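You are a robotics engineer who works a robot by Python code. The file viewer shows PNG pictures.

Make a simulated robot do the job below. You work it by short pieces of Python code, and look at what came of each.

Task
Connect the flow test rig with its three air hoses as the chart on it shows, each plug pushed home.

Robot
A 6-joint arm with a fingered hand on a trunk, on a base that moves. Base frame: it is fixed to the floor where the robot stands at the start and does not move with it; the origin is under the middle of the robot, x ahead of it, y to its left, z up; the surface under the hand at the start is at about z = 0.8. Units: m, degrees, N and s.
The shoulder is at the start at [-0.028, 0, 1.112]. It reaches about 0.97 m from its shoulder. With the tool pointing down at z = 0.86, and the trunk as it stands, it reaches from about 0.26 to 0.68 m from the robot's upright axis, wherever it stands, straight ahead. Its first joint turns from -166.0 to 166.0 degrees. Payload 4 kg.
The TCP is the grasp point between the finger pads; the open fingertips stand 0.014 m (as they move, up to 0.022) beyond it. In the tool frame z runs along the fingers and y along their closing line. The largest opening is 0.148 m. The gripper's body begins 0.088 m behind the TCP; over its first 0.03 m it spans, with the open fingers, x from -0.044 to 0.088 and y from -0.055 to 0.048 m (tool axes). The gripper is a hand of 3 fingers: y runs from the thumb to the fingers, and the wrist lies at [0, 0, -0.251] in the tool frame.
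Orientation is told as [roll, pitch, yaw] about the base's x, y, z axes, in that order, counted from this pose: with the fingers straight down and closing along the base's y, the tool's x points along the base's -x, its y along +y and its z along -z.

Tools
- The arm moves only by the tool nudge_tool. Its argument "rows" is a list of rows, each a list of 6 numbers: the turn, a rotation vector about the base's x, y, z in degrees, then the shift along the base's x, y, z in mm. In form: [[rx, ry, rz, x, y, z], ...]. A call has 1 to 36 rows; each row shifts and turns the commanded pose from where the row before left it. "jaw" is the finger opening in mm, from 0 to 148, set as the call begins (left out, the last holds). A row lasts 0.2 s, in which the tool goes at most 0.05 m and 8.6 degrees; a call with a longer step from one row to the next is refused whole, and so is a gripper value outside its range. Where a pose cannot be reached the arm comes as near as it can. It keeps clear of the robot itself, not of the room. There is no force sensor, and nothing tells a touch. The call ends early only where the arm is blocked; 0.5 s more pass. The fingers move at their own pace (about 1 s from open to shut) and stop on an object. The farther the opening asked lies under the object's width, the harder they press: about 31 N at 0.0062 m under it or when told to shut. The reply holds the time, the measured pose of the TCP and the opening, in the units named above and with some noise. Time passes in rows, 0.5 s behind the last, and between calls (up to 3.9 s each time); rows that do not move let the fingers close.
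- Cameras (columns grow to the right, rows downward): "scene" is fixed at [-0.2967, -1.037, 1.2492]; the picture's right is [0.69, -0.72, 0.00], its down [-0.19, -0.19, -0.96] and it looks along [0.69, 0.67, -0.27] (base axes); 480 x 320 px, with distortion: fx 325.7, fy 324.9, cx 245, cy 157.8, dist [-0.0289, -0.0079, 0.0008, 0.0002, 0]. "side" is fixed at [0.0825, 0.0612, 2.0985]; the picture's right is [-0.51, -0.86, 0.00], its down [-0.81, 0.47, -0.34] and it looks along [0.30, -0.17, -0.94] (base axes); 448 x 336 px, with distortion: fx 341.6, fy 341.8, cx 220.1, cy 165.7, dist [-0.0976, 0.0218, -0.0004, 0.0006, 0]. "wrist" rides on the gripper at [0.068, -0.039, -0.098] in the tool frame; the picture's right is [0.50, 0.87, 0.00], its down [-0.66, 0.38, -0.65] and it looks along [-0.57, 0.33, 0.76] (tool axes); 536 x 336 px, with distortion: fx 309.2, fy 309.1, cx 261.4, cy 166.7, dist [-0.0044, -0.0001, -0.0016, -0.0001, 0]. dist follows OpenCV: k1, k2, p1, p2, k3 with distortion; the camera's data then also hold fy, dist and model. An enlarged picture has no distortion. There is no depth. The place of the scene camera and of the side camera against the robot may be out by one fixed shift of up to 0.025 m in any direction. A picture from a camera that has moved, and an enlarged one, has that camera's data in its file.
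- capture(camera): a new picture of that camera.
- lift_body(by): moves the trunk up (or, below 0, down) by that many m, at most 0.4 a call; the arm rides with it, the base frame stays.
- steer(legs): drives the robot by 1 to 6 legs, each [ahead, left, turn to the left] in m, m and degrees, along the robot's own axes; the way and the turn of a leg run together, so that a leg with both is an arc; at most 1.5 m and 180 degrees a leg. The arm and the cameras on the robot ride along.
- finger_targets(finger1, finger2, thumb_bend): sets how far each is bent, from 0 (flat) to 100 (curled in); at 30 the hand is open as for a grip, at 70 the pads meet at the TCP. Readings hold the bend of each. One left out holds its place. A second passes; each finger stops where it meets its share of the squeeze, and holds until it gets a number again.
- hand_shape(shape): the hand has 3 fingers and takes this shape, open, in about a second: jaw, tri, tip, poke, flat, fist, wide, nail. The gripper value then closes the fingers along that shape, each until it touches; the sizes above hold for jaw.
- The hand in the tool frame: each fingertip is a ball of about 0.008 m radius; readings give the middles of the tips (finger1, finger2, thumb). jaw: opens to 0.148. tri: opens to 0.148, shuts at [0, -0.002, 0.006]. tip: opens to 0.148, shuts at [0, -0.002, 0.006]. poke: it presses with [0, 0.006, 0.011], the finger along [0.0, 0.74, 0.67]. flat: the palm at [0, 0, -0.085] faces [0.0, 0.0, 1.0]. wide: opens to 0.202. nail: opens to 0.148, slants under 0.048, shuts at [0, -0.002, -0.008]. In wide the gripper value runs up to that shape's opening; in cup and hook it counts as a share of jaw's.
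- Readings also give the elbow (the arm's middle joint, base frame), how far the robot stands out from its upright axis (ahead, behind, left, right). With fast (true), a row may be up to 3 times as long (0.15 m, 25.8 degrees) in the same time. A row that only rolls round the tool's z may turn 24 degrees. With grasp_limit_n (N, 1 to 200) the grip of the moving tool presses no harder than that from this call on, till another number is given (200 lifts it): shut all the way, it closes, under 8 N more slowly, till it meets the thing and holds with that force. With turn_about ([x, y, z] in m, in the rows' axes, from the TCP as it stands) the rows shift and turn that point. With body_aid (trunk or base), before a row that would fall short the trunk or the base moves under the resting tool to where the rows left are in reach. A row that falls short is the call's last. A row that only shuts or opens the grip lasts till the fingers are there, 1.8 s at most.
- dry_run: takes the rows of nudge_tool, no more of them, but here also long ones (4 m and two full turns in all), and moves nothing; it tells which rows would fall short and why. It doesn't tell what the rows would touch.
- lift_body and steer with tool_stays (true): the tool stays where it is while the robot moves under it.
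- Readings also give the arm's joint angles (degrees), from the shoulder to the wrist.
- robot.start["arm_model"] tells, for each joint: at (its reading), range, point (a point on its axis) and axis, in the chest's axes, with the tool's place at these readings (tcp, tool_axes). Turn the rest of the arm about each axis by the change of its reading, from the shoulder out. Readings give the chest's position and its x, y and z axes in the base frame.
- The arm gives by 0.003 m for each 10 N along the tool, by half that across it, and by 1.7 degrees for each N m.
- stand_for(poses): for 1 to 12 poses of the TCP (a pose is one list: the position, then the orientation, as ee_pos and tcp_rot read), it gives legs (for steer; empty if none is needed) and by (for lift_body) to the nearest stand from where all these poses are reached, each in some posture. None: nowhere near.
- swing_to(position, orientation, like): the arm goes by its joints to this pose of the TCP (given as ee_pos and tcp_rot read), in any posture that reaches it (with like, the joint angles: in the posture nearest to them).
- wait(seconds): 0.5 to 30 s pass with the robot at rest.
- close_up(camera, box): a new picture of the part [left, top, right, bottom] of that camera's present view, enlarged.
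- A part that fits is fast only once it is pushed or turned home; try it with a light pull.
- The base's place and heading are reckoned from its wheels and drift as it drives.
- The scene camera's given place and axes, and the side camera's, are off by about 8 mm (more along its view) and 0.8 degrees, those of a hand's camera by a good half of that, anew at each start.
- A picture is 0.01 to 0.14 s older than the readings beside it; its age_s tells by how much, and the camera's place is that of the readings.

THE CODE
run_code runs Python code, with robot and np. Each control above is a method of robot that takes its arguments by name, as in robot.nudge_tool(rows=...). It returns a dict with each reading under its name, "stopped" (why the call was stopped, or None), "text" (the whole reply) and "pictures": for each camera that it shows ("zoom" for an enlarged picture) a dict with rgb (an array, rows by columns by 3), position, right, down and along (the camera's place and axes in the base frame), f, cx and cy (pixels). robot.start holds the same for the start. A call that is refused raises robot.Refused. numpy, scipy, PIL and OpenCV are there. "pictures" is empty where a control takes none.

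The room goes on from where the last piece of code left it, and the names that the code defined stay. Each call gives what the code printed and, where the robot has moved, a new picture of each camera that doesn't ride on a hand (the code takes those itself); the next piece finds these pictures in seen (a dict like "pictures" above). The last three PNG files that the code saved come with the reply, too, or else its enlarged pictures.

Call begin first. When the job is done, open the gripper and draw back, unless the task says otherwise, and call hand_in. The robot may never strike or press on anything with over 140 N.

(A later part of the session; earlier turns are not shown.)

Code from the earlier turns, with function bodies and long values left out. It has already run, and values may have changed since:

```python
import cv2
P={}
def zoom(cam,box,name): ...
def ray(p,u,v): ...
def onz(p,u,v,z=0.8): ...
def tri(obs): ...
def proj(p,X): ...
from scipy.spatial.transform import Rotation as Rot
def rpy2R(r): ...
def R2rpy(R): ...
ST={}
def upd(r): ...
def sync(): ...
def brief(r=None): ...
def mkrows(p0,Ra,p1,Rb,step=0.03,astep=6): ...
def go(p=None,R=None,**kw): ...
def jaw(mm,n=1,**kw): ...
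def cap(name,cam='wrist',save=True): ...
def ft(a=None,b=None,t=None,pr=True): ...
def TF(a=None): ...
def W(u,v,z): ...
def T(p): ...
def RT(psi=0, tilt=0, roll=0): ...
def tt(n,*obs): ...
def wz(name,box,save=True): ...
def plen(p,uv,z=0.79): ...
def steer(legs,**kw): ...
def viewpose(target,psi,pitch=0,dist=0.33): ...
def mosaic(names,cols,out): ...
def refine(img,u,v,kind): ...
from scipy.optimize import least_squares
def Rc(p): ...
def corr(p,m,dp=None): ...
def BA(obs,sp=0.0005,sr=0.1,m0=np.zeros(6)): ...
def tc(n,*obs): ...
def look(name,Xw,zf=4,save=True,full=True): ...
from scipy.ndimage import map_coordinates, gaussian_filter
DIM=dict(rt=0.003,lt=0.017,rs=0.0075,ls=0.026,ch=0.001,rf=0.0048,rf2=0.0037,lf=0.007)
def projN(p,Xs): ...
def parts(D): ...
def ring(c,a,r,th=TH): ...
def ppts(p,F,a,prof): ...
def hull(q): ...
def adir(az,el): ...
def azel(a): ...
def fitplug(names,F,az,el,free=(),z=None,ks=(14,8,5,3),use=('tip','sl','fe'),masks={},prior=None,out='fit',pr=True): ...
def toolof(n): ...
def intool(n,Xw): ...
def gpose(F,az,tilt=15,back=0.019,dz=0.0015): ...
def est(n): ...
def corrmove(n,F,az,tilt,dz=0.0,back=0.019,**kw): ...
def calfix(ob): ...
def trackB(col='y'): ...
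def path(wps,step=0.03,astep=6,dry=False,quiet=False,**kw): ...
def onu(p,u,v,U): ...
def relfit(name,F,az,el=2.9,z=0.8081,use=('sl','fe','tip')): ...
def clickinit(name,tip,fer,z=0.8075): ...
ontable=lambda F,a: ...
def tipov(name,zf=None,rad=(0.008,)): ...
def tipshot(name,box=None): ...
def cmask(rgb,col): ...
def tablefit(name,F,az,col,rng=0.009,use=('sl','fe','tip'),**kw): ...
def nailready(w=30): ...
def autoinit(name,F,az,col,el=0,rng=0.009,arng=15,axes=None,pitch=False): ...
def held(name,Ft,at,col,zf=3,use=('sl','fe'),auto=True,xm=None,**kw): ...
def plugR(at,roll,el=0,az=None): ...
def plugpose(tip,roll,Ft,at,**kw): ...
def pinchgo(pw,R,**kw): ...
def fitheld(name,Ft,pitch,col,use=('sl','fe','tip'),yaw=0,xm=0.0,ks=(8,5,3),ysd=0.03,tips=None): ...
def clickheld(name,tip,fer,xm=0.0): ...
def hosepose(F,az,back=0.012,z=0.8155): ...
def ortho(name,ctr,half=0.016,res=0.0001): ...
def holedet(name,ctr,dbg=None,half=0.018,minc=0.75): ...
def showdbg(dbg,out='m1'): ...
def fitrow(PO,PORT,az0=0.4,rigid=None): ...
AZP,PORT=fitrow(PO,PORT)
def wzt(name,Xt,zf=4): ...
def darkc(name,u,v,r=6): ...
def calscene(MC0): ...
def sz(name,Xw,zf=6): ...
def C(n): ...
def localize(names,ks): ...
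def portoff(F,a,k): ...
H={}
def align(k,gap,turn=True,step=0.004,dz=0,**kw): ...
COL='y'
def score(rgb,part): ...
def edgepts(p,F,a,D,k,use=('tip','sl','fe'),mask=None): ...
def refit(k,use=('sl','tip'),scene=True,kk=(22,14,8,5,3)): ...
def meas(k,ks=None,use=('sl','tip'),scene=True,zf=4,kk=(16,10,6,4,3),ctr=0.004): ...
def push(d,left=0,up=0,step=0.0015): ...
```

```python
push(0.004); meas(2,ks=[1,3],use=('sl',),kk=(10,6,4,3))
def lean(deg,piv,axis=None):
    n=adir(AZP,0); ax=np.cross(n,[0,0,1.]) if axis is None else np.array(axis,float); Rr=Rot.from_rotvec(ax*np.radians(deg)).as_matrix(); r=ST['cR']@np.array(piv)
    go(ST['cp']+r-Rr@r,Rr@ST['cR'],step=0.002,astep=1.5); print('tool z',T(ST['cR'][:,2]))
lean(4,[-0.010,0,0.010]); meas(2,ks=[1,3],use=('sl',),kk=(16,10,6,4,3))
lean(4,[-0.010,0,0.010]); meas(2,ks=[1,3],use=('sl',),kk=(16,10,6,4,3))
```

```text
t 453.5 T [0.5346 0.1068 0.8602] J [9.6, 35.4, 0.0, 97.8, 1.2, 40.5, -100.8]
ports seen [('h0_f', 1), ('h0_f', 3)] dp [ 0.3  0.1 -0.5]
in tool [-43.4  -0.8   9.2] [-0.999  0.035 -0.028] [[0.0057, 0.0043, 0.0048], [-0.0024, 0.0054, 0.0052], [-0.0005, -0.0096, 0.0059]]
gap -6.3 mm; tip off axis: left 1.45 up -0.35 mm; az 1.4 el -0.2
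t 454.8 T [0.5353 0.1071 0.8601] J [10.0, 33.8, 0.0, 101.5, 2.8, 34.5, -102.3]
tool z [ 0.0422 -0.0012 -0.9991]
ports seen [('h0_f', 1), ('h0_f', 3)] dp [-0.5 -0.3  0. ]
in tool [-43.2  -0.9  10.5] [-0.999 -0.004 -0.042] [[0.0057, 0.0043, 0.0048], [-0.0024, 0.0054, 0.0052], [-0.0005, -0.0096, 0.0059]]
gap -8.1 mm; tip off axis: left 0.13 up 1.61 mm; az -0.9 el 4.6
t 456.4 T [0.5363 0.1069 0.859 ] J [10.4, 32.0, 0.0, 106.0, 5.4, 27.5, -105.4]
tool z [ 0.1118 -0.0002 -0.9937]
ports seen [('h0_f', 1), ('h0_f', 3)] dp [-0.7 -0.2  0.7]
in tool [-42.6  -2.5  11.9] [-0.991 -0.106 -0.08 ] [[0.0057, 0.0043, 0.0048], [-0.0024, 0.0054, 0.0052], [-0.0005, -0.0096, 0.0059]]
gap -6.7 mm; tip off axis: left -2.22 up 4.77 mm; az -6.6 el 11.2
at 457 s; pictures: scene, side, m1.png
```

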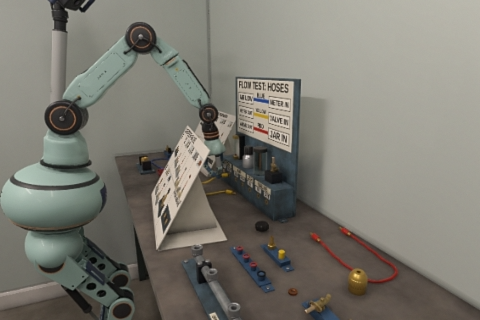

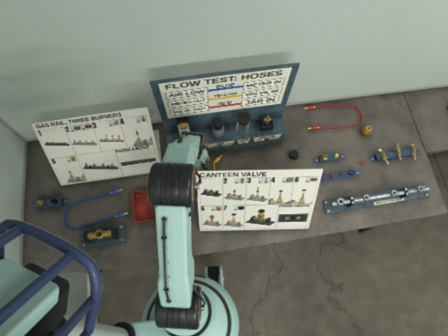

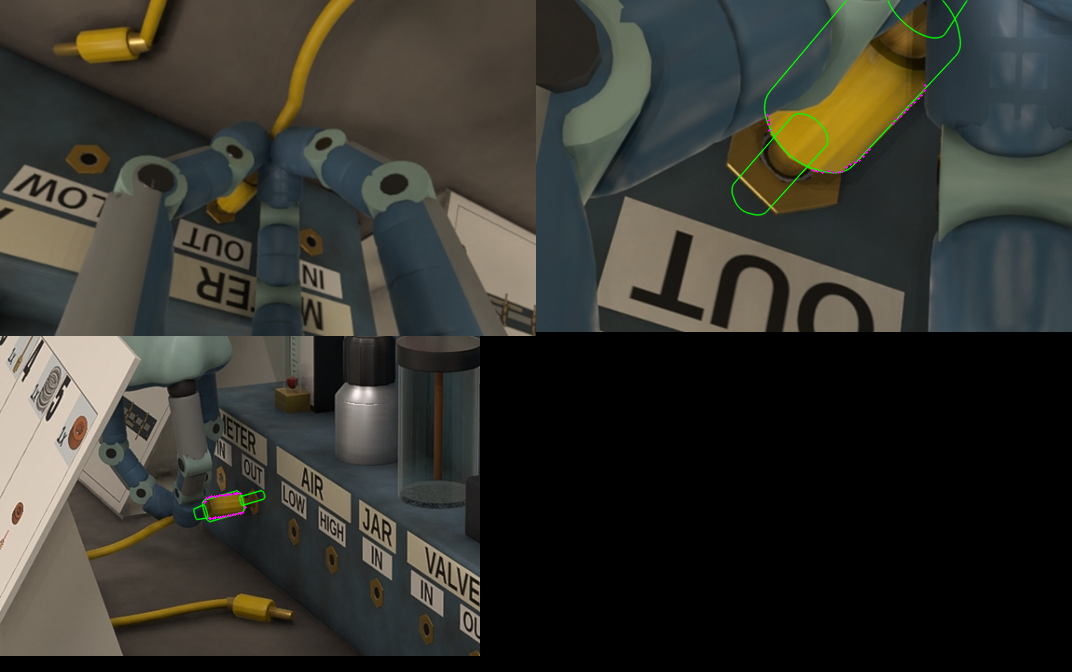

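```python
def depth(k,d0,shoot=True,scene=True,wrist=True):
    n=adir(AZP,0); F=PORT[k]-n*(0.016-d0); nm=[]
    if shoot:
        upd(robot.wait(seconds=0.5))
        if wrist: look('h0',F-n*0.004,4,save=False); localize(['h0','h0_f'],[j for j in(k-2,k-1,k+1,k+2) if 1<=j<=7])
        if scene: sz('h1',F)
    nm=(['h0'] if wrist else [])+(['h1'] if scene else [])
    def prior(F,a):
        o=F-PORT[k]; o=o-a*(o@n)/(a@n); return np.r_[o/0.0002,(a-n)/0.01]
    F,a,_=fitplug(nm,F,AZP,0,use=('sl',),ks=(20,12,8,5,3),out=None,pr=False,prior=prior)
    d=0.016+(F-PORT[k])@n; print('depth %.1f mm (sleeve to nut %.1f)'%(d*1000,16-d*1000),'az,el',np.round([azel(a)[0]-AZP,azel(a)[1]],1),'tcp',T(ST['p']),ST['r']['fingertips'])
    mosaic((['h0_f'] if wrist else [])+['o_'+x for x in nm],2,'m1'); return d
d=depth(2,0.008,shoot=False)
lean(6,[-0.010,0,0.010]); push(0.004); d=depth(2,d+0.004)
```

```text
depth 7.4 mm (sleeve to nut 8.6) az,el [10.2 -1.5] tcp [0.5363 0.107  0.859 ] [[0.0057, 0.0043, 0.0048], [-0.0024, 0.0054, 0.0052], [-0.0005, -0.0096, 0.0059]]
t 457.9 T [0.5344 0.1074 0.8581] J [11.0, 30.2, 0.0, 111.3, 11.9, 18.6, -111.8]
tool z [ 0.215   0.0013 -0.9766]
t 458.9 T [0.5384 0.1069 0.8564] J [10.9, 30.6, 0.0, 110.5, 11.6, 19.0, -111.4]
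ports seen [('h0_f', 1), ('h0_f', 3)] dp [-0.2 -0.4  0. ]
depth 8.6 mm (sleeve to nut 7.4) az,el [12.2 -2.8] tcp [0.5381 0.1077 0.8581] [[0.0057, 0.0043, 0.0048], [-0.0024, 0.0054, 0.0052], [-0.0005, -0.0096, 0.0059]]
at 459 s; pictures: scene, side, m1.png
```

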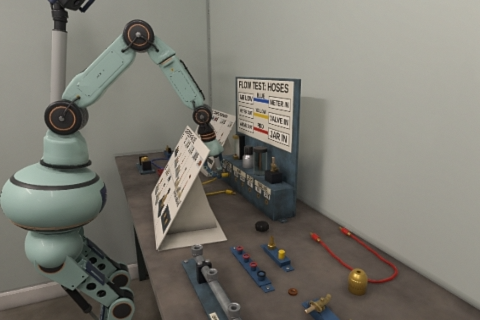

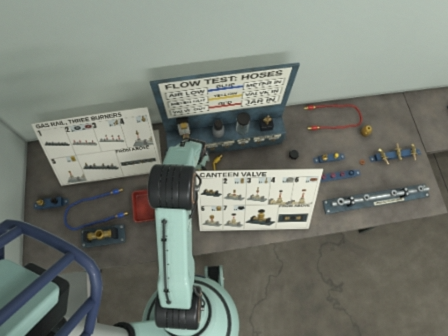

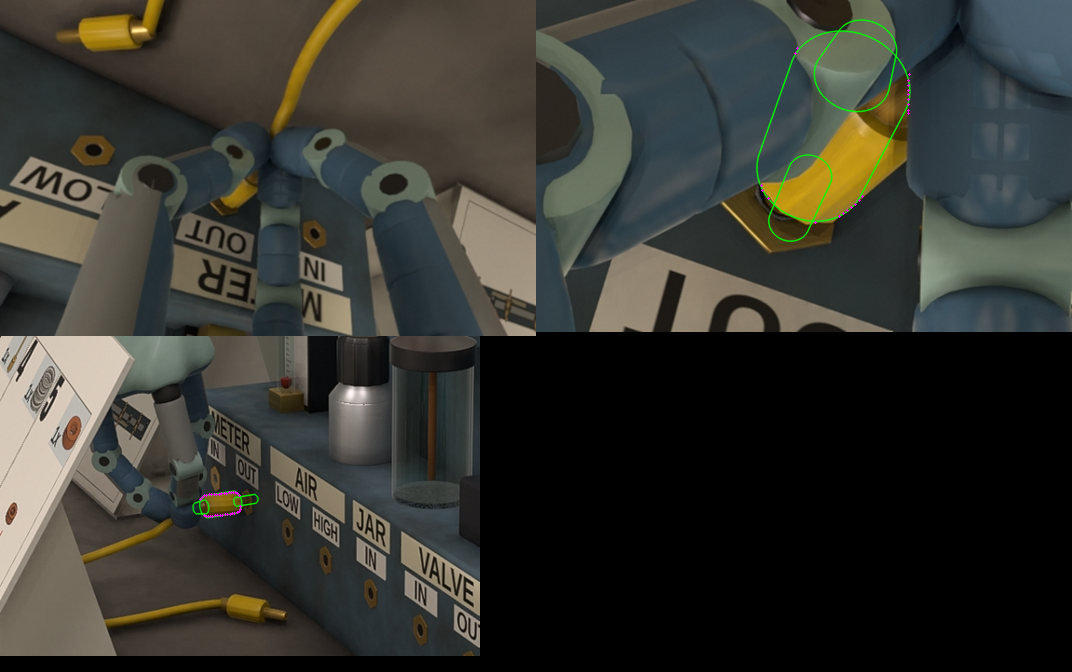

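```python
def depthfit(names,k,d0):
    n=adir(AZP,0); d=d0; Cs={m:C(m) for m in names}
    for kk in (24,14,8,5):
        F=PORT[k]-n*(0.016-d); E={m:edgepts(Cs[m],F,n,DIM,kk,('sl',)) for m in names}
        def res(x):
            F=PORT[k]-n*(0.016-x[0])+[0,0,x[1]]; r=[x[1]/0.0005]
            for m in names:
                Q=ppts(Cs[m],F,n,parts(DIM)['sl']); r+=[(Q@nr).max()-q@nr for _,q,nr in E[m]]
            return np.array(r)
        d,dz=least_squares(res,[d,0],loss='cauchy',x_scale=1e-3).x
    F=PORT[k]-n*(0.016-d)+[0,0,dz]
    for m in names:
        im=P[m]['rgb'].copy(); cv2.polylines(im,[np.round(hull(ppts(Cs[m],F,n,parts(DIM)['sl']))*16).astype(np.int32)],True,(0,255,0),1,cv2.LINE_AA,4); P['o_'+m]={'rgb':im}
    return d,dz
def crop2(name,Xw,w=130,h=80,s=4):
    u,v=proj(C(name.replace('o_','')),Xw); im=P[name]['rgb']; x=int(np.clip(u-w/2,0,im.shape[1]-w));y=int(np.clip(v-h/2,0,im.shape[0]-h))
    P['cr_'+name]={'rgb':cv2.resize(im[y:y+h,x:x+w],None,fx=s,fy=s,interpolation=cv2.INTER_CUBIC)}; return 'cr_'+name
def depth(k,d0):
    upd(robot.wait(seconds=0.5)); n=adir(AZP,0); F=PORT[k]-n*(0.016-d0)
    look('h0',F-n*0.004,4,save=False); sz('h1',F)
    d,dz=depthfit(['h1'],k,d0); print('depth %.1f mm (sleeve to nut %.1f) dz %.1f'%(d*1000,16-d*1000,dz*1000),'tcp',T(ST['p']),'cmd',T(ST['cp']),ST['r']['fingertips'])
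    mosaic(['h0_f','h0',crop2('h1',F-n*0.012),crop2('o_h1',F-n*0.012)],2,'m1'); return d
d=depth(2,0.011); push(0.004); d=depth(2,d+0.003)
```

```text
depth 9.4 mm (sleeve to nut 6.6) dz 0.5 tcp [0.5381 0.1077 0.8581] cmd [0.538  0.1087 0.8573] [[0.0057, 0.0043, 0.0048], [-0.0024, 0.0054, 0.0052], [-0.0005, -0.0096, 0.0059]]
t 460.7 T [0.5393 0.1086 0.858 ] J [10.8, 30.9, 0.0, 109.9, 11.1, 19.5, -110.8]
depth 10.3 mm (sleeve to nut 5.7) dz 0.2 tcp [0.5397 0.1085 0.8578] cmd [0.542  0.1088 0.8573] [[0.0057, 0.0043, 0.0048], [-0.0003, 0.0048, 0.0048], [-0.0005, -0.0096, 0.0059]]
at 461 s; pictures: scene, side, m1.png
```

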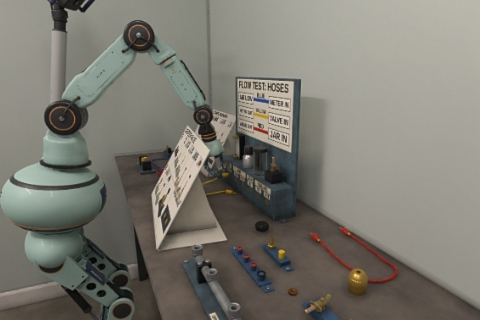

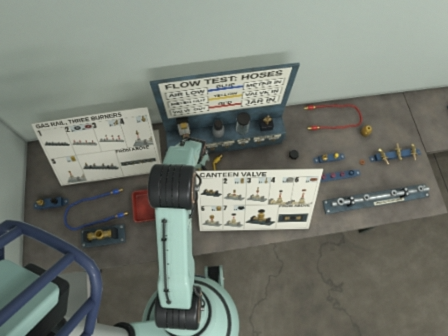

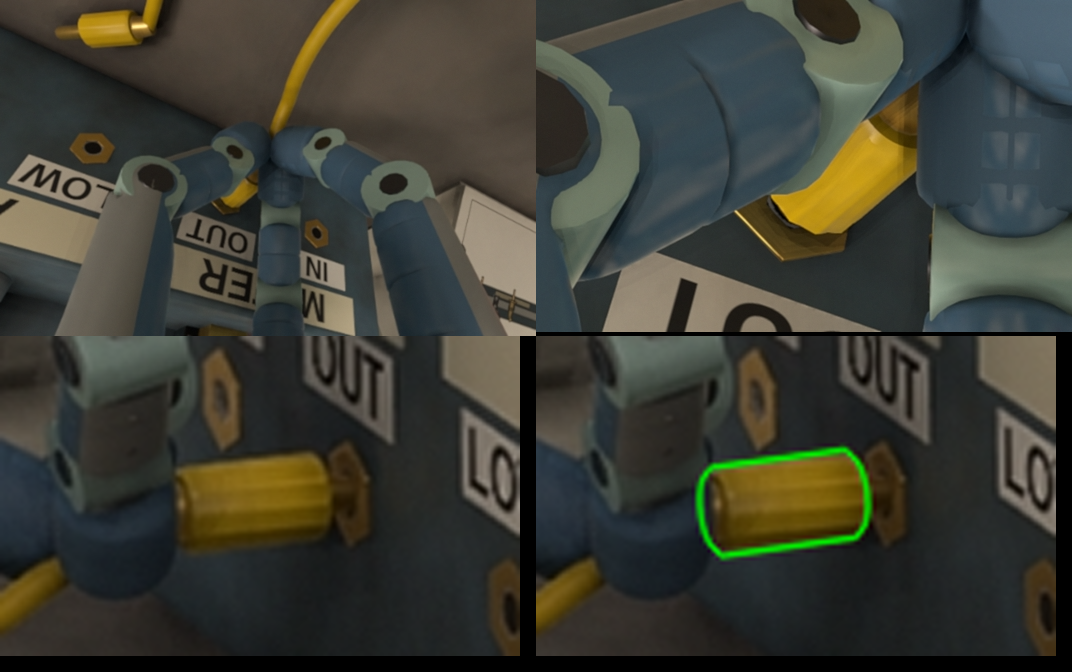

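```python
for i in range(3):
    push(0.002); d=depth(2,d+0.001)
    if d>0.0152 or (ST['cp']-ST['p'])@adir(AZP,0)>0.0065: break
```

```text
t 461.7 T [0.5405 0.1079 0.8572] J [10.7, 31.1, 0.0, 109.6, 10.9, 19.7, -110.7]
depth 10.6 mm (sleeve to nut 5.4) dz 0.2 tcp [0.5405 0.1079 0.8572] cmd [0.544  0.1088 0.8573] [[0.0057, 0.0043, 0.0048], [-0.0016, 0.0045, 0.004], [-0.0005, -0.0096, 0.0059]]
t 463.0 T [0.5428 0.1072 0.8563] J [10.7, 31.3, 0.0, 109.2, 10.9, 20.0, -110.6]
depth 11.4 mm (sleeve to nut 4.6) dz 0.0 tcp [0.5428 0.1073 0.8563] cmd [0.546  0.1089 0.8573] [[0.0057, 0.0026, 0.005], [0.0004, 0.0031, 0.0038], [-0.0005, -0.0096, 0.0059]]
t 464.1 T [0.5428 0.1078 0.8578] J [10.7, 31.4, 0.0, 108.8, 10.7, 20.3, -110.5]
depth 11.7 mm (sleeve to nut 4.3) dz 0.5 tcp [0.5466 0.1059 0.8561] cmd [0.548  0.1089 0.8573] [[0.0053, 0.0001, 0.0038], [0.0024, 0.0062, 0.0036], [-0.0005, -0.0096, 0.0059]]
at 465 s; pictures: scene, side, m1.png
```

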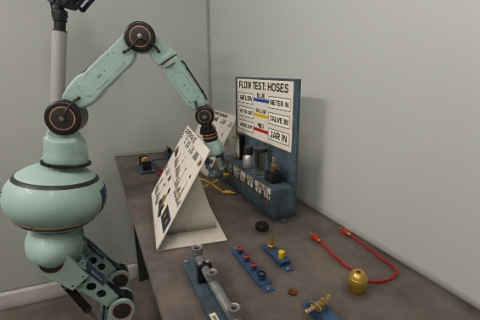

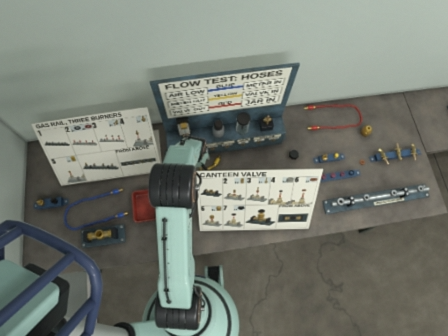

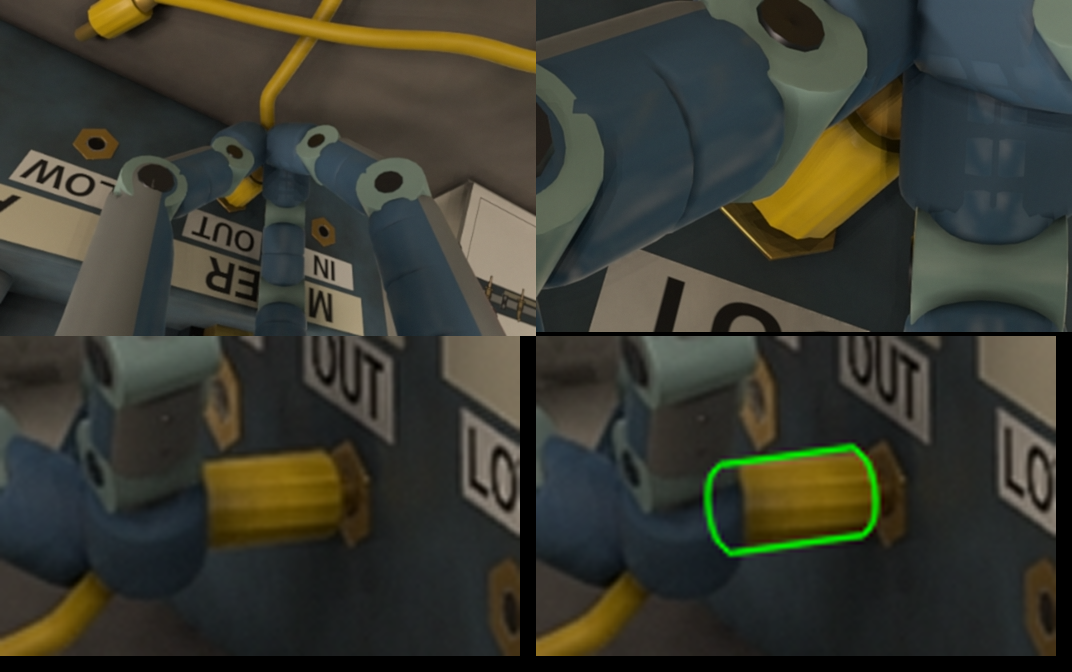

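```python
push(-0.002); r=jaw(10,2); print(r['fingertips']); push(-0.012,step=0.003); r=jaw(24,2)
go(ST['cp']+W(-0.005,0,0.05),None,step=0.01); d=depth(2,0.011)
zoom("side",[140,120,280,210],'sb'); zoom('scene',[170,140,270,210],'sa')
mosaic(['h0_f','h0','cr_h1','sb','sa'],2,'m1')
```

```text
t 465.8 T [0.5452 0.1066 0.8573] J [10.7, 31.4, 0.0, 108.8, 10.6, 20.0, -110.3]
[[0.011, 0.0078, 0.0072], [-0.012, 0.008, 0.0066], [0.0, -0.0143, 0.0057]]
t 468.3 T [0.5343 0.1087 0.8593] J [10.8, 30.2, 0.0, 111.2, 11.8, 18.6, -111.6]
t 470.8 T [0.5308 0.1065 0.9079] J [11.3, 23.7, 0.0, 112.0, 9.5, 24.3, -109.6]
depth 12.8 mm (sleeve to nut 3.2) dz -0.7 tcp [0.5309 0.1066 0.9077] cmd [0.529  0.1087 0.9073] [[0.017, 0.0103, 0.0059], [-0.0169, 0.0103, 0.0061], [0.0001, -0.0203, 0.0059]]
sb (333, 448, 3) {'position': [0.0824, 0.0612, 2.0985], 'right': [-0.5057, -0.8627, 0.0], 'down': [-0.8098, 0.4746, -0.345], 'along': [0.2976, -0.1745, -0.9386], 'f': 1086.2, 'cx': 256.5, 'cy': 168.5, 'age_s': 0.092}
sa (320, 480, 3) {'position': [-0.2968, -1.037, 1.2492], 'right': [0.6927, -0.7212, 0.0], 'down': [-0.1949, -0.1872, -0.9628], 'along': [0.6944, 0.6669, -0.2703], 'f': 1483.5, 'cx': 354.2, 'cy': 81.3, 'age_s': 0.107}
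at 471 s; pictures: scene, side, sb.png, sa.png, m1.png
```

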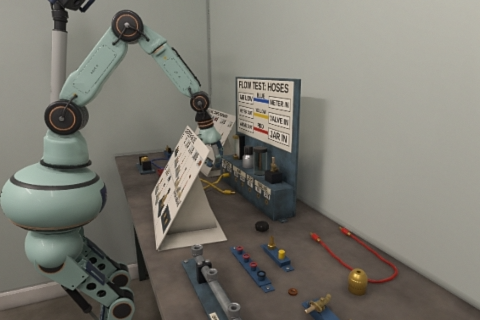

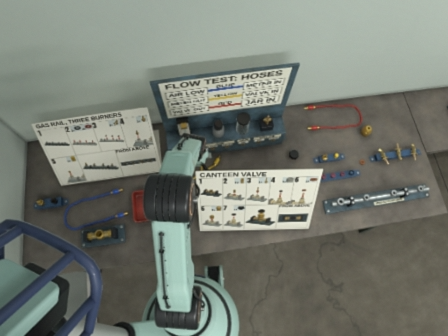

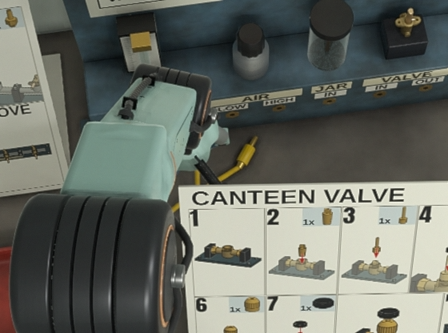

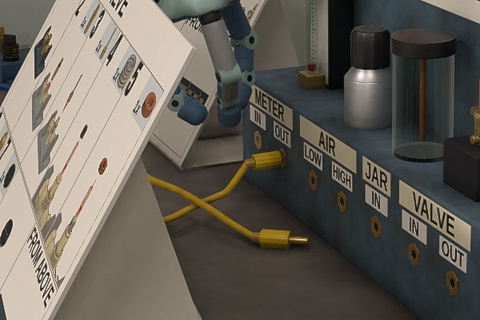

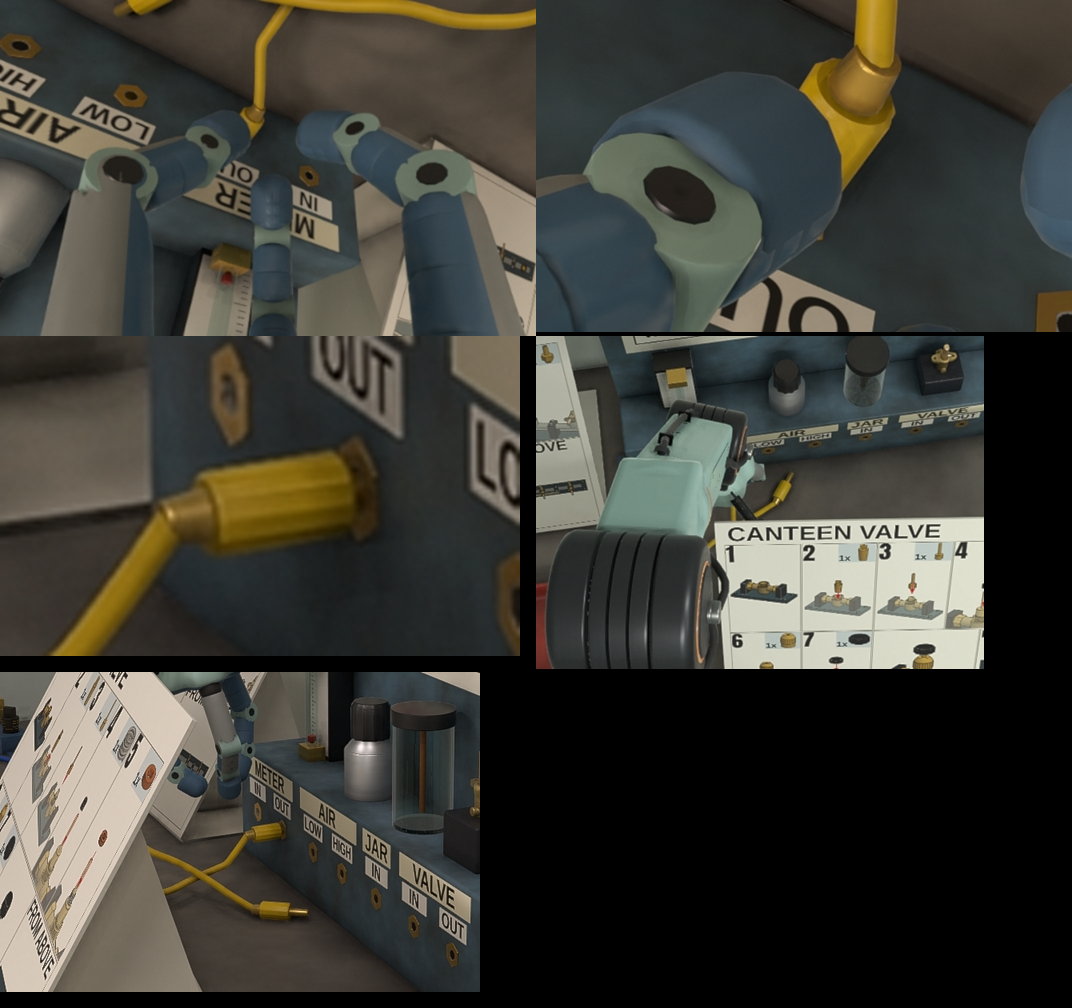

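```python
go(W(0.50,0.17,0.96),RT(60,0,0),step=0.015,astep=5); go(W(0.48,0.23,0.96),RT(0,0,0),step=0.015,astep=5)
upd(robot.hand_shape(shape='jaw'))
go(W(0.47,0.24,0.96),RT(0,0,0),step=0.015,astep=5); upd(robot.wait(seconds=0.5)); cap('c3',save=False)
go(W(0.48,0.24,0.96),RT(-50,0,0),step=0.015,astep=5); upd(robot.wait(seconds=0.5)); cap('c4',save=False)
look('c5',PORT[2]-adir(AZP,0)*0.012,6,save=False)
mosaic(['c3','c4','c5'],2,'m1')
```

```text
t 473.1 T [0.4986 0.1652 0.9595] J [3.8, 19.2, 0.0, 107.0, 0.7, 45.6, -64.0]
t 475.9 T [0.4803 0.2265 0.9599] J [-4.1, 17.0, 0.0, 111.0, -1.0, 43.9, 4.7]
t 477.5 T [0.4692 0.2382 0.9606] J [-5.5, 15.9, 0.0, 112.9, -1.4, 43.0, 6.2]
t 480.4 T [0.4808 0.2388 0.9594] J [-5.4, 17.3, 0.0, 110.7, -1.3, 43.9, 56.6]
at 481 s; pictures: scene, side, m1.png
```

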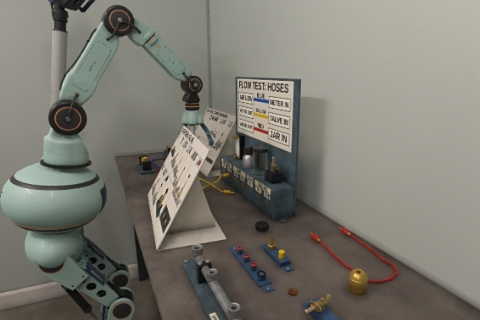

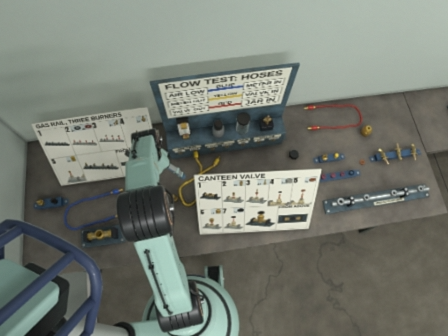

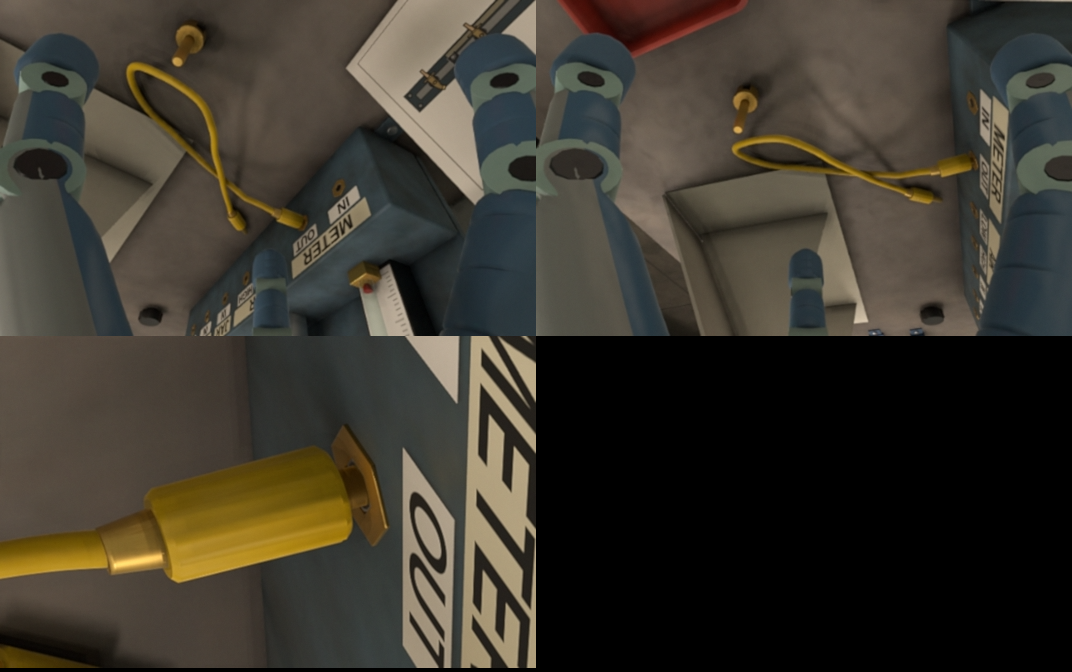

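```python
tc('foot new',('c3',185,155),('c4',295,170)); tc('spindle',('c3',178,62),('c4',202,130))
print('front-left old',T(onz(C('c0'),168,207,0.803)),'new',T(onz(C('c4'),128,194,0.803)))
print('foot R old',T(onz(C('c0'),377,318,0.803)),'new',T(onz(C('c4'),333,321,0.803)))
zoom("side",[185,160,335,245],'z9'); zoom("scene",[140,120,250,260],'z10')
d,dz=depthfit(['c5'],2,0.0125); print(d,dz)
mosaic(['z4','z9','z5','z10','o_c5'],2,'m1')
```

```text
foot new [0.4561 0.0725 0.7822] [0.0026, 0.0026]
spindle [0.4148 0.2091 0.8617] [0.0002, 0.0002]
front-left old [0.2749 0.1231 0.803 ] new [0.262  0.1251 0.803 ]
foot R old [ 0.4082 -0.3124  0.803 ] new [ 0.4201 -0.3061  0.803 ]
z9 (333, 448, 3) {'position': [0.0824, 0.0612, 2.0985], 'right': [-0.5057, -0.8627, 0.0], 'down': [-0.8098, 0.4746, -0.345], 'along': [0.2976, -0.1745, -0.9386], 'f': 1006.6, 'cx': 104.0, 'cy': 56.1, 'age_s': 0.109}
z10 (320, 480, 3) {'position': [-0.2968, -1.037, 1.2492], 'right': [0.6927, -0.7212, 0.0], 'down': [-0.1949, -0.1872, -0.9628], 'along': [0.6944, 0.6669, -0.2703], 'f': 738.6, 'cx': 354.0, 'cy': 86.3, 'age_s': 0.124}
0.012564926439908312 0.0011619247350026258
at 481 s; pictures: z9.png, z10.png, m1.png
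```

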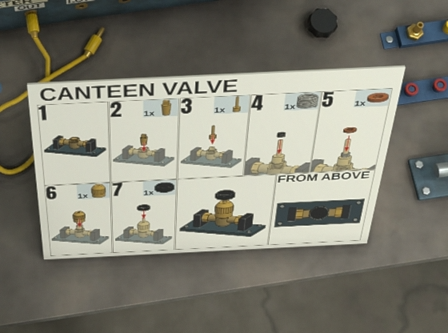

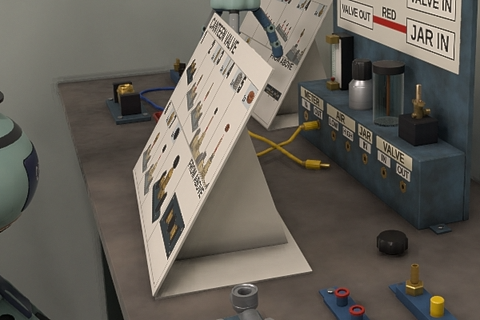

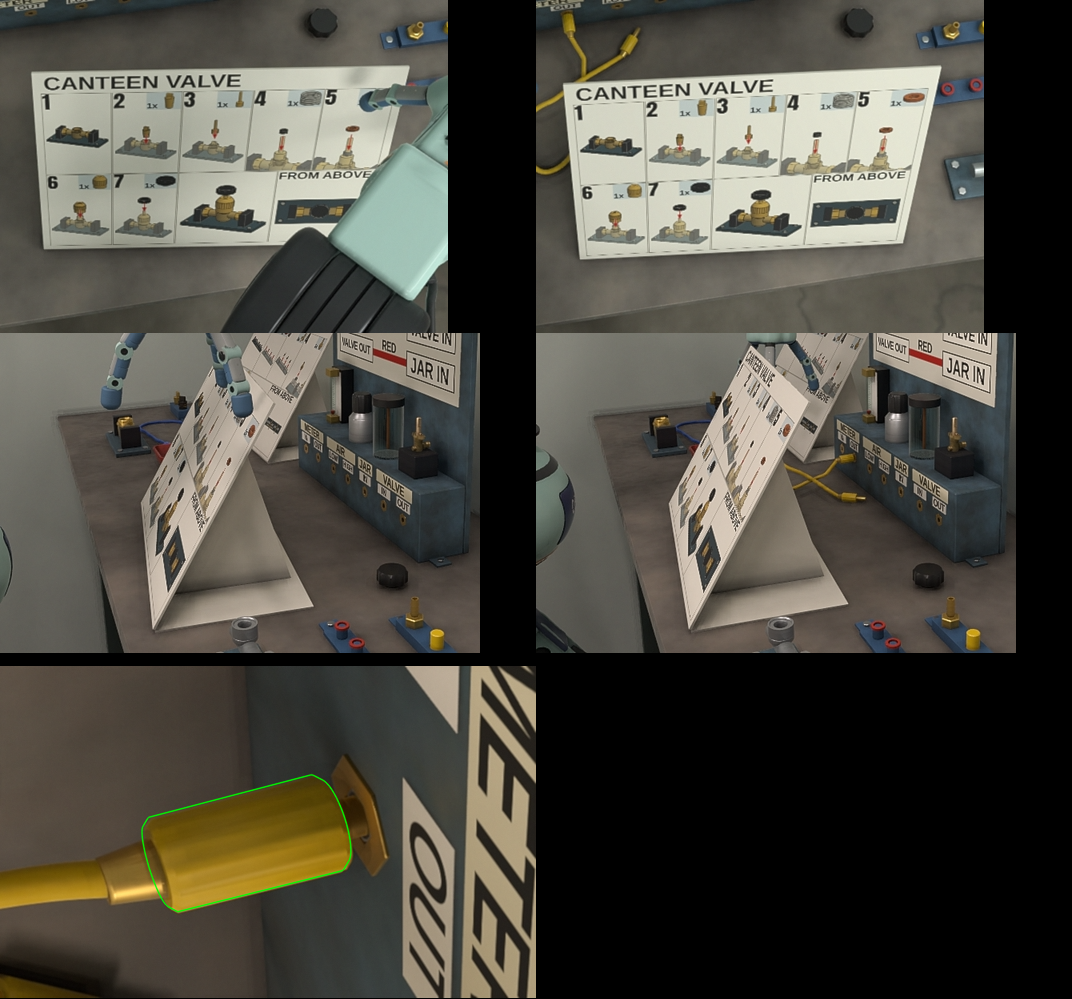

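```python
from scipy.spatial import cKDTree
def quad(a,b,c,d,s=0.006):
    a,b,c,d=map(np.array,(a,b,c,d)); n=int(max(np.linalg.norm(b-a),np.linalg.norm(c-d))/s)+2; m=int(max(np.linalg.norm(d-a),np.linalg.norm(c-b))/s)+2
    x,y=np.meshgrid(np.linspace(0,1,n),np.linspace(0,1,m)); x=x.reshape(-1,1);y=y.reshape(-1,1)
    return (a*(1-x)+b*x)*(1-y)+(d*(1-x)+c*x)*y
def cyl(u,v,r,z0,z1):
    th=np.linspace(0,2*np.pi,20,endpoint=False); return np.array([(u+rr*np.cos(t),v+rr*np.sin(t),z) for z in np.linspace(z0,z1,int((z1-z0)/0.006)+2) for t in th for rr in (r,r/2)])
def boxp(u0,u1,v0,v1,z0,z1):
    c=[(u0,v0),(u1,v0),(u1,v1),(u0,v1)]
    return np.vstack([quad((*c[i],z0),(*c[(i+1)%4],z0),(*c[(i+1)%4],z1),(*c[i],z1)) for i in range(4)]+[quad(*[(*q,z1) for q in c])])
for n,o in dict(meter=(('s2',357,161),('s3',219,160)),metertop=(('s2',375,212),('s3',211,208)),bottle=(('s2',271,190),('s3',120,190)),jar=(('s1',353,203),('s2',199,201)),valve=(('s1',279,200),('s2',127,198)),gasTR=(('s3',305,278),('z7',0,0))).items():
    if n!='gasTR': tc(n,*o)
OBS={}
def mkobs(du=0,dv=0):
    O={}
    O['sign']=np.vstack([quad((0.413,0.114,1.066),(0.377,-0.304,1.066),(0.224,-0.29,0.80),(0.262,0.127,0.80))]+[quad((ub,v,0.80),(ub-0.19,v+0.017,0.80),(ub-0.08,v+0.007,0.985),(ub-0.075,v+0.007,0.985)) for ub,v in((0.448,0.045),(0.421,-0.252))])
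    O['gas']=quad((0.538,0.250,0.80),(0.53,0.68,0.80),(0.68,0.68,1.07),(0.69,0.25,1.07),0.01)
    O['rig']=np.vstack([quad((0.5875,0.212,0.8),(0.594,-0.262,0.8),(0.594,-0.262,0.90),(0.5875,0.212,0.90),0.004),quad((0.5875,0.212,0.9),(0.594,-0.262,0.9),(0.67,-0.262,0.90),(0.66,0.212,0.90)),quad((0.594,-0.262,0.8),(0.68,-0.262,0.8),(0.68,-0.262,0.9),(0.594,-0.262,0.9)),quad((0.5875,0.212,0.8),(0.68,0.212,0.8),(0.68,0.212,0.9),(0.5875,0.212,0.9))])
    O['chart']=quad((0.661,0.212,0.9),(0.667,-0.262,0.9),(0.667,-0.262,1.25),(0.661,0.212,1.25),0.01)
    O['shelf']=np.vstack([boxp(0.603,0.65,0.113,0.155,0.9,1.02),cyl(0.625,0.005,0.023,0.9,0.995),cyl(0.627,-0.09,0.028,0.9,1.005),boxp(0.605,0.65,-0.215,-0.155,0.9,0.98)])
    O['wall']=quad((0.772,0.8,0.8),(0.778,-0.9,0.8),(0.778,-0.9,1.6),(0.772,0.8,1.6),0.02)
    O['small']=np.vstack([cyl(0.415,0.209,0.012,0.8,0.862),cyl(0.537,-0.299,0.019,0.8,0.82),cyl(0.597,-0.627,0.02,0.8,0.847),boxp(0.49,0.515,-0.51,-0.385,0.8,0.855),boxp(0.345,0.465,0.278,0.372,0.8,0.825)])
    for k,v in O.items(): OBS[k]=cKDTree((v+[du,dv,0])@TF().T)
mkobs()
def fingerpts(tips,bends,nail=False):
    out=[]
    for t,b,ang in zip(tips,bends,(30,150,270)):
        e=np.array([np.cos(np.radians(ang)),np.sin(np.radians(ang)),0]); rho=np.array(t)@e; z=t[2]
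        beta=np.radians(75 if nail and b<85 else np.interp(b,[0,30,63,70,100],[-50,-15,48,58,125]))
        dj=np.array([rho+0.021*np.sin(beta),z-0.021*np.cos(beta)]); bs=np.array([0.046,-0.089]); d=dj-bs; L=min(np.linalg.norm(d),0.0889); d/=np.linalg.norm(d)
        x=(L*L+0.053**2-0.036**2)/(2*L); mj=bs+d*x+np.array([d[1],-d[0]])*np.sqrt(max(0.053**2-x*x,0))
        for q,r in [((rho+0.003,z),0.0105),(dj,0.0135),((dj+mj)/2,0.012),(mj,0.0145),((mj*2+bs)/3,0.0125),((mj+2*bs)/3,0.0125),(bs,0.013)]: out.append((*(e*q[0]+[0,0,q[1]]),r))
    return out
def bodyspheres(p,R,fp):
    S_=np.array(fp+[(0,0,-0.11,0.046),(0,0,-0.145,0.036),(0,0,-0.17,0.035),(0,0,-0.2,0.045),(0,0,-0.251,0.056),(0.077,-0.0445,-0.109,0.025),(0.062,-0.036,-0.135,0.012)])
    Cw=p+S_[:,:3]@R.T; rr=list(S_[:,3]); lab=['finger']*len(fp)+['palm']*3+['J7','wrist','camera','camcable']
    r=ST['r']; sh=np.array(r['chest position'])+0.03*np.array(r['chest axes'][0]); w=p-0.251*R[:,2]; d=w-sh; L=min(np.linalg.norm(d),0.72); d/=np.linalg.norm(d)
    up=np.array([0,0,1.])-d*d[2]; up/=np.linalg.norm(up); A=np.arccos((L*L+0.348**2-0.376**2)/(2*L*0.348))+np.radians(6.3); f=-d*np.cos(A)+up*np.sin(A)
    Cw=np.vstack([Cw]+[w+f*s for s in(0.04,0.08,0.12,0.17,0.22,0.28)]); rr+=[0.046]*4+[0.055]*2; lab+=['forearm']*6
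    return Cw,np.array(rr),lab
def clear(wps,fp=None,pr=True):
    r=ST['r']; fp=fp or fingerpts(r['fingertips'],r['bend'],r.get('shape')=='nail'); p,R=ST['cp'],ST['cR']; worst={}
    for w in wps:
        p1=np.array(w[0],float) if w[0] is not None else p; R1=w[1] if w[1] is not None else R; rv=Rot.from_matrix(R1@R.T).as_rotvec()
        n=int(max(np.linalg.norm(p1-p)/0.008,np.linalg.norm(rv)/0.06))+1
        for s in np.linspace(0,1,n+1)[1:]:
            Cw,rr,lab=bodyspheres(p+(p1-p)*s,Rot.from_rotvec(rv*s).as_matrix()@R,fp)
            for k,t in OBS.items():
                d=t.query(Cw)[0]-rr; j=np.argmin(d)
                if d[j]<worst.get(k,(1,))[0]: worst[k]=(d[j],lab[j])
        p,R=p1,R1
    o={k:(round(float(v[0])*1000),v[1]) for k,v in worst.items() if v[0]<0.025}
    if pr and o: print('clearance mm',o)
    return worst
def safe(wps,minc=0.005,allow=(),**kw):
    w=clear(wps); bad={k:v for k,v in w.items() if v[0]<minc and k not in allow}
    if bad: raise RuntimeError('too near: %s'%bad)
    if not path(wps,dry=True): raise RuntimeError('not in reach')
    return path(wps,**kw)
# check of the model on the move that brushed the sign
sv=(ST['cp'],ST['cR']); ST['cp'],ST['cR']=W(0.529,0.1087,0.9073),RT(91,0,-12.4); clear([(W(0.50,0.17,0.96),RT(60,0,0))],fingerpts([[0.017,0.0103,0.006],[-0.017,0.0103,0.006],[0,-0.0203,0.006]],[63]*3)); ST['cp'],ST['cR']=sv
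print(np.round(fingerpts([[0.017,0.0103,0.006],[-0.017,0.0103,0.006],[0,0.028,-0.039]],[63,63,100]),3)[[1,3,15,17]])
```

```text
meter [0.6263 0.1302 0.9158] [0.0006, 0.0006]
metertop [0.6265 0.1311 1.0117] [0.0013, 0.0013]
bottle [0.6317 0.0026 0.9727] [0.0013, 0.0013]
jar [ 0.6319 -0.0917  0.9927] [0.0007, 0.0007]
valve [ 0.6311 -0.1872  0.989 ] [0.0006, 0.0006]
clearance mm {'sign': (-6, 'camera'), 'shelf': (20, 'finger')}
[[ 0.031  0.018 -0.008  0.014]
 [ 0.049  0.028 -0.037  0.014]
 [ 0.     0.011 -0.027  0.014]
 [-0.    -0.022 -0.042  0.014]]
at 481 s; pictures: none, as the robot has not moved
```

```python
def pinchready(b=58):
    r=ST['r']
    if r['bend'][2]<95: ft(50,50,None,pr=False); ft(None,None,100,pr=False)
    ft(b,b,None,pr=False); upd(robot.wait(seconds=0.5)); print(ST['r']['bend'],ST['r']['fingertips'])
pinchready(60)
GP=np.array([0,0.0066,0.006])
def revpose(k,d,back=0.0335,up=0.0,tilt=18):
    n=adir(AZP,0); R=RT(AZP-180,-tilt,0); return PORT[k]-n*(0.016-d+back)+[0,0,up]-R@GP,R
p,R=revpose(2,0.0126,0.0345); print(T(p),T(R[:,2]))
wps=[(W(0.50,0.22,0.96),RT(-100,0,0)),(W(0.51,0.20,0.96),RT(-160,-8,0)),(W(0.535,0.14,0.93),R),(p+[0,0,0.03]-adir(AZP,0)*0.004,R)]
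clear(wps+[(p,R)])
safe(wps,step=0.015,astep=5); upd(robot.wait(seconds=0.5)); d=depth(2,0.0126)
```

```text
[60.0, 60.0, 100.0] [[0.0227, 0.0127, 0.006], [-0.0225, 0.0131, 0.0065], [-0.0002, 0.0271, -0.0414]]
[0.5542 0.1049 0.8578] [ 0.309   0.0045 -0.9511]
clearance mm {'sign': (15, 'wrist'), 'rig': (10, 'finger'), 'shelf': (17, 'camera')}
clearance mm {'shelf': (22, 'camera')}
every row is in reach
t 492.0 T [0.5509 0.1042 0.8867] J [11.8, 27.0, 0.0, 112.6, 20.4, 15.6, 149.1]
depth 12.4 mm (sleeve to nut 3.6) dz -0.9 tcp [0.5508 0.1042 0.8871] cmd [0.5502 0.1049 0.8878] [[0.0227, 0.0127, 0.006], [-0.0225, 0.0131, 0.0065], [-0.0004, 0.0274, -0.0379]]
at 493 s; pictures: scene, side, m1.png
```

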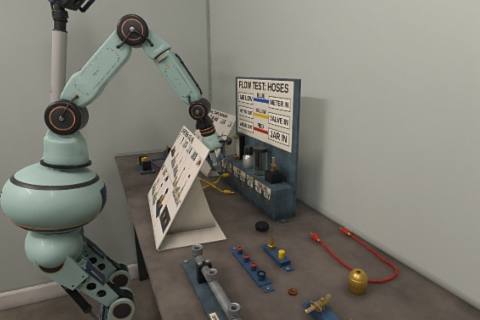

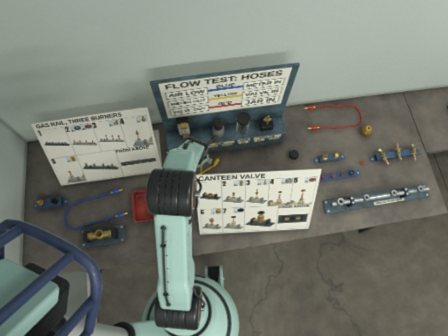

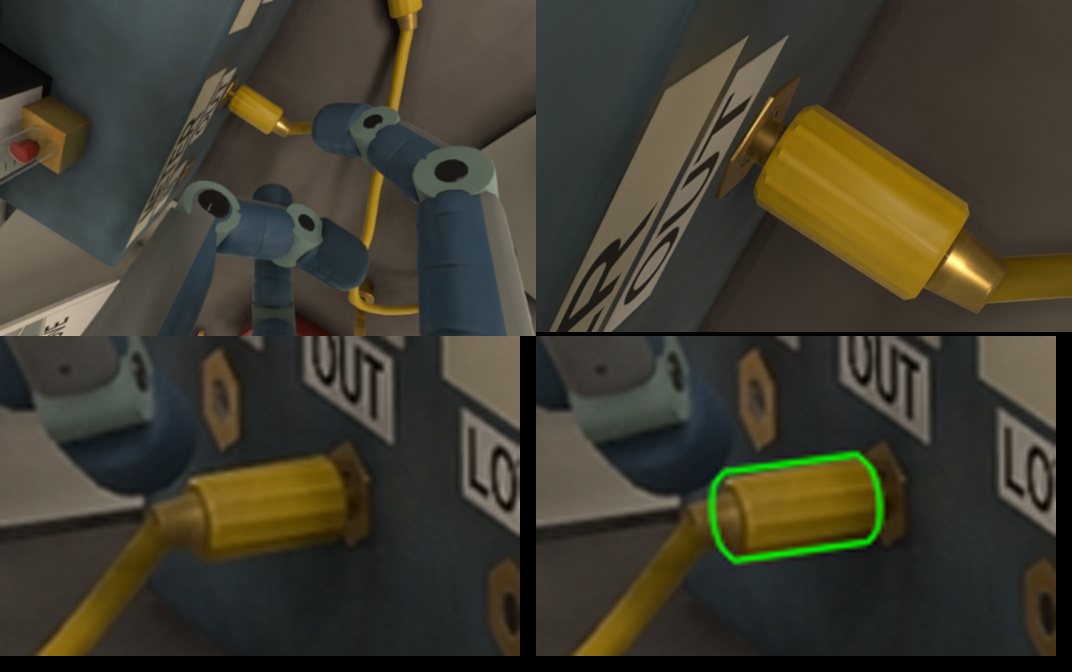

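```python
p,R=revpose(2,0.0126,0.0345,up=-0.0012); go(p,R,step=0.005); upd(robot.wait(seconds=0.5))
look('h0',PORT[2]-adir(AZP,0)*0.02,3,save=False); localize(['h0','h0_f'],[1,3])
Fw,aw,_=fitplug(['h0'],PORT[2]-adir(AZP,0)*0.0035,AZP,0,use=('sl',),ks=(20,12,6,4),out=None,prior=lambda F,a:np.r_[(F[2]-0.8495)/0.00001,(a-adir(AZP,1))/0.01])
print('ferrule end in tool',intool('h0',Fw-aw*0.032)*1000,'want',GP*1000)
P['q0']=P['o_h0']
ft(64,64); ft(69,69); d=depth(2,0.0126); mosaic(['q0','h0_f','h0','cr_h1'],2,'m1')
```

```text
t 494.9 T [0.5537 0.1033 0.856 ] J [11.7, 30.9, 0.0, 112.1, 25.4, 12.3, 144.0]
ports seen [] dp [0. 0. 0.]
F [0.5836 0.1048 0.8495] az,el [0.92 0.55] med 0.77 {}
ferrule end in tool [-2.3515  2.7565  5.8303] want [0.  6.6 6. ]
(64, 64, None) 0.0361 [64.0, 64.0, 99.0] [[0.0157, 0.0088, 0.0061], [-0.0164, 0.0098, 0.0064], [-0.0004, 0.0274, -0.0379]] None
(69, 69, None) 0.0388 [67.0, 69.0, 100.0] [[0.0113, 0.0056, 0.008], [-0.0099, 0.0048, 0.0057], [0.0002, 0.0263, -0.0407]] None
depth 12.6 mm (sleeve to nut 3.4) dz -0.4 tcp [0.5531 0.1038 0.8554] cmd [0.5542 0.1049 0.8566] [[0.0086, 0.0056, 0.0065], [-0.0103, 0.0047, 0.0052], [-0.0001, 0.0276, -0.0393]]
at 498 s; pictures: scene, side, m1.png
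```

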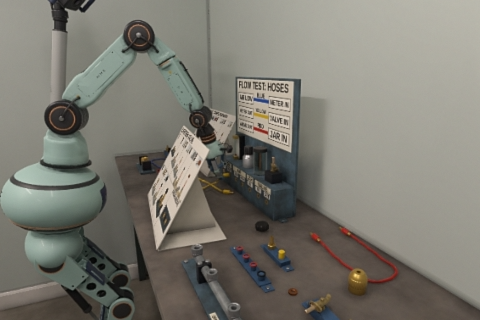

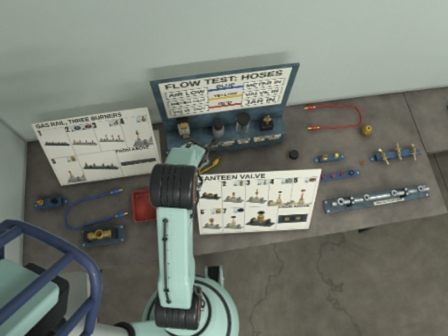

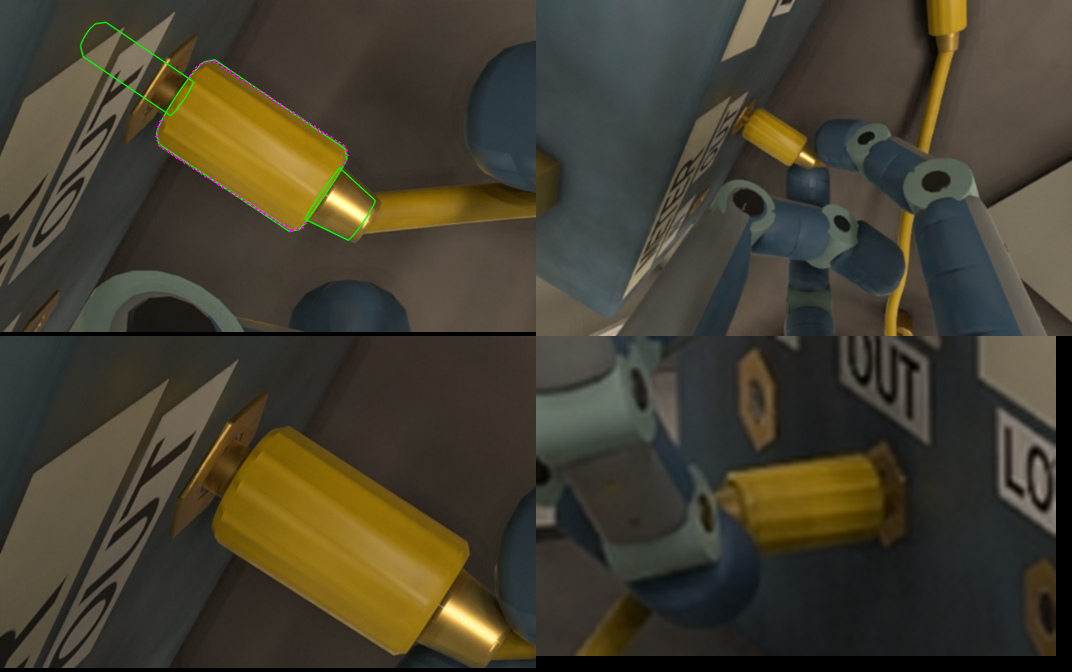

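```python
push(0.0,0.0012); ims=[]
for i in range(4):
    push(0.002,step=0.001); d=depth(2,d+0.0005); P['q%d'%i]=P['h0']; P['r%d'%i]=P['h0_f']
    if d>0.0157 or (ST['cp']-ST['p'])@adir(AZP,0)>0.007: break
mosaic(['q%d'%j for j in range(i+1)]+['h0_f','cr_h1'],2,'m1')
```

```text
t 498.7 T [0.5539 0.1049 0.8561] J [11.6, 30.8, 0.0, 112.2, 25.2, 12.3, 144.4]
t 499.4 T [0.5544 0.1042 0.8561] J [11.6, 31.0, 0.0, 111.9, 24.9, 12.6, 144.6]
depth 12.5 mm (sleeve to nut 3.5) dz -0.2 tcp [0.5545 0.1041 0.8561] cmd [0.5561 0.1061 0.8566] [[0.0102, 0.0064, 0.0073], [-0.0095, 0.0057, 0.0064], [-0.0003, 0.0273, -0.043]]
t 500.6 T [0.5556 0.1052 0.8565] J [11.5, 31.1, 0.0, 111.5, 24.3, 12.8, 145.3]
depth 12.6 mm (sleeve to nut 3.4) dz -0.4 tcp [0.5556 0.1052 0.8565] cmd [0.5581 0.1062 0.8566] [[0.0094, 0.0069, 0.0061], [-0.0079, 0.0065, 0.0067], [-0.0003, 0.0273, -0.043]]
t 501.7 T [0.5569 0.1052 0.856 ] J [11.5, 31.2, 0.0, 111.2, 23.7, 13.1, 145.9]
depth 12.7 mm (sleeve to nut 3.3) dz -0.5 tcp [0.557  0.1052 0.856 ] cmd [0.5601 0.1062 0.8566] [[0.0099, 0.0088, 0.0074], [-0.0076, 0.0076, 0.0069], [-0.0003, 0.0273, -0.043]]
t 503.1 T [0.5575 0.1037 0.8559] J [11.5, 31.5, 0.0, 110.7, 23.3, 13.4, 146.3]
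depth 12.2 mm (sleeve to nut 3.8) dz 0.2 tcp [0.5586 0.1028 0.8554] cmd [0.5621 0.1062 0.8566] [[0.01, 0.0034, 0.005], [-0.011, 0.0036, 0.0062], [0.0003, 0.0286, -0.0378]]
at 504 s; pictures: scene, side, m1.png
```

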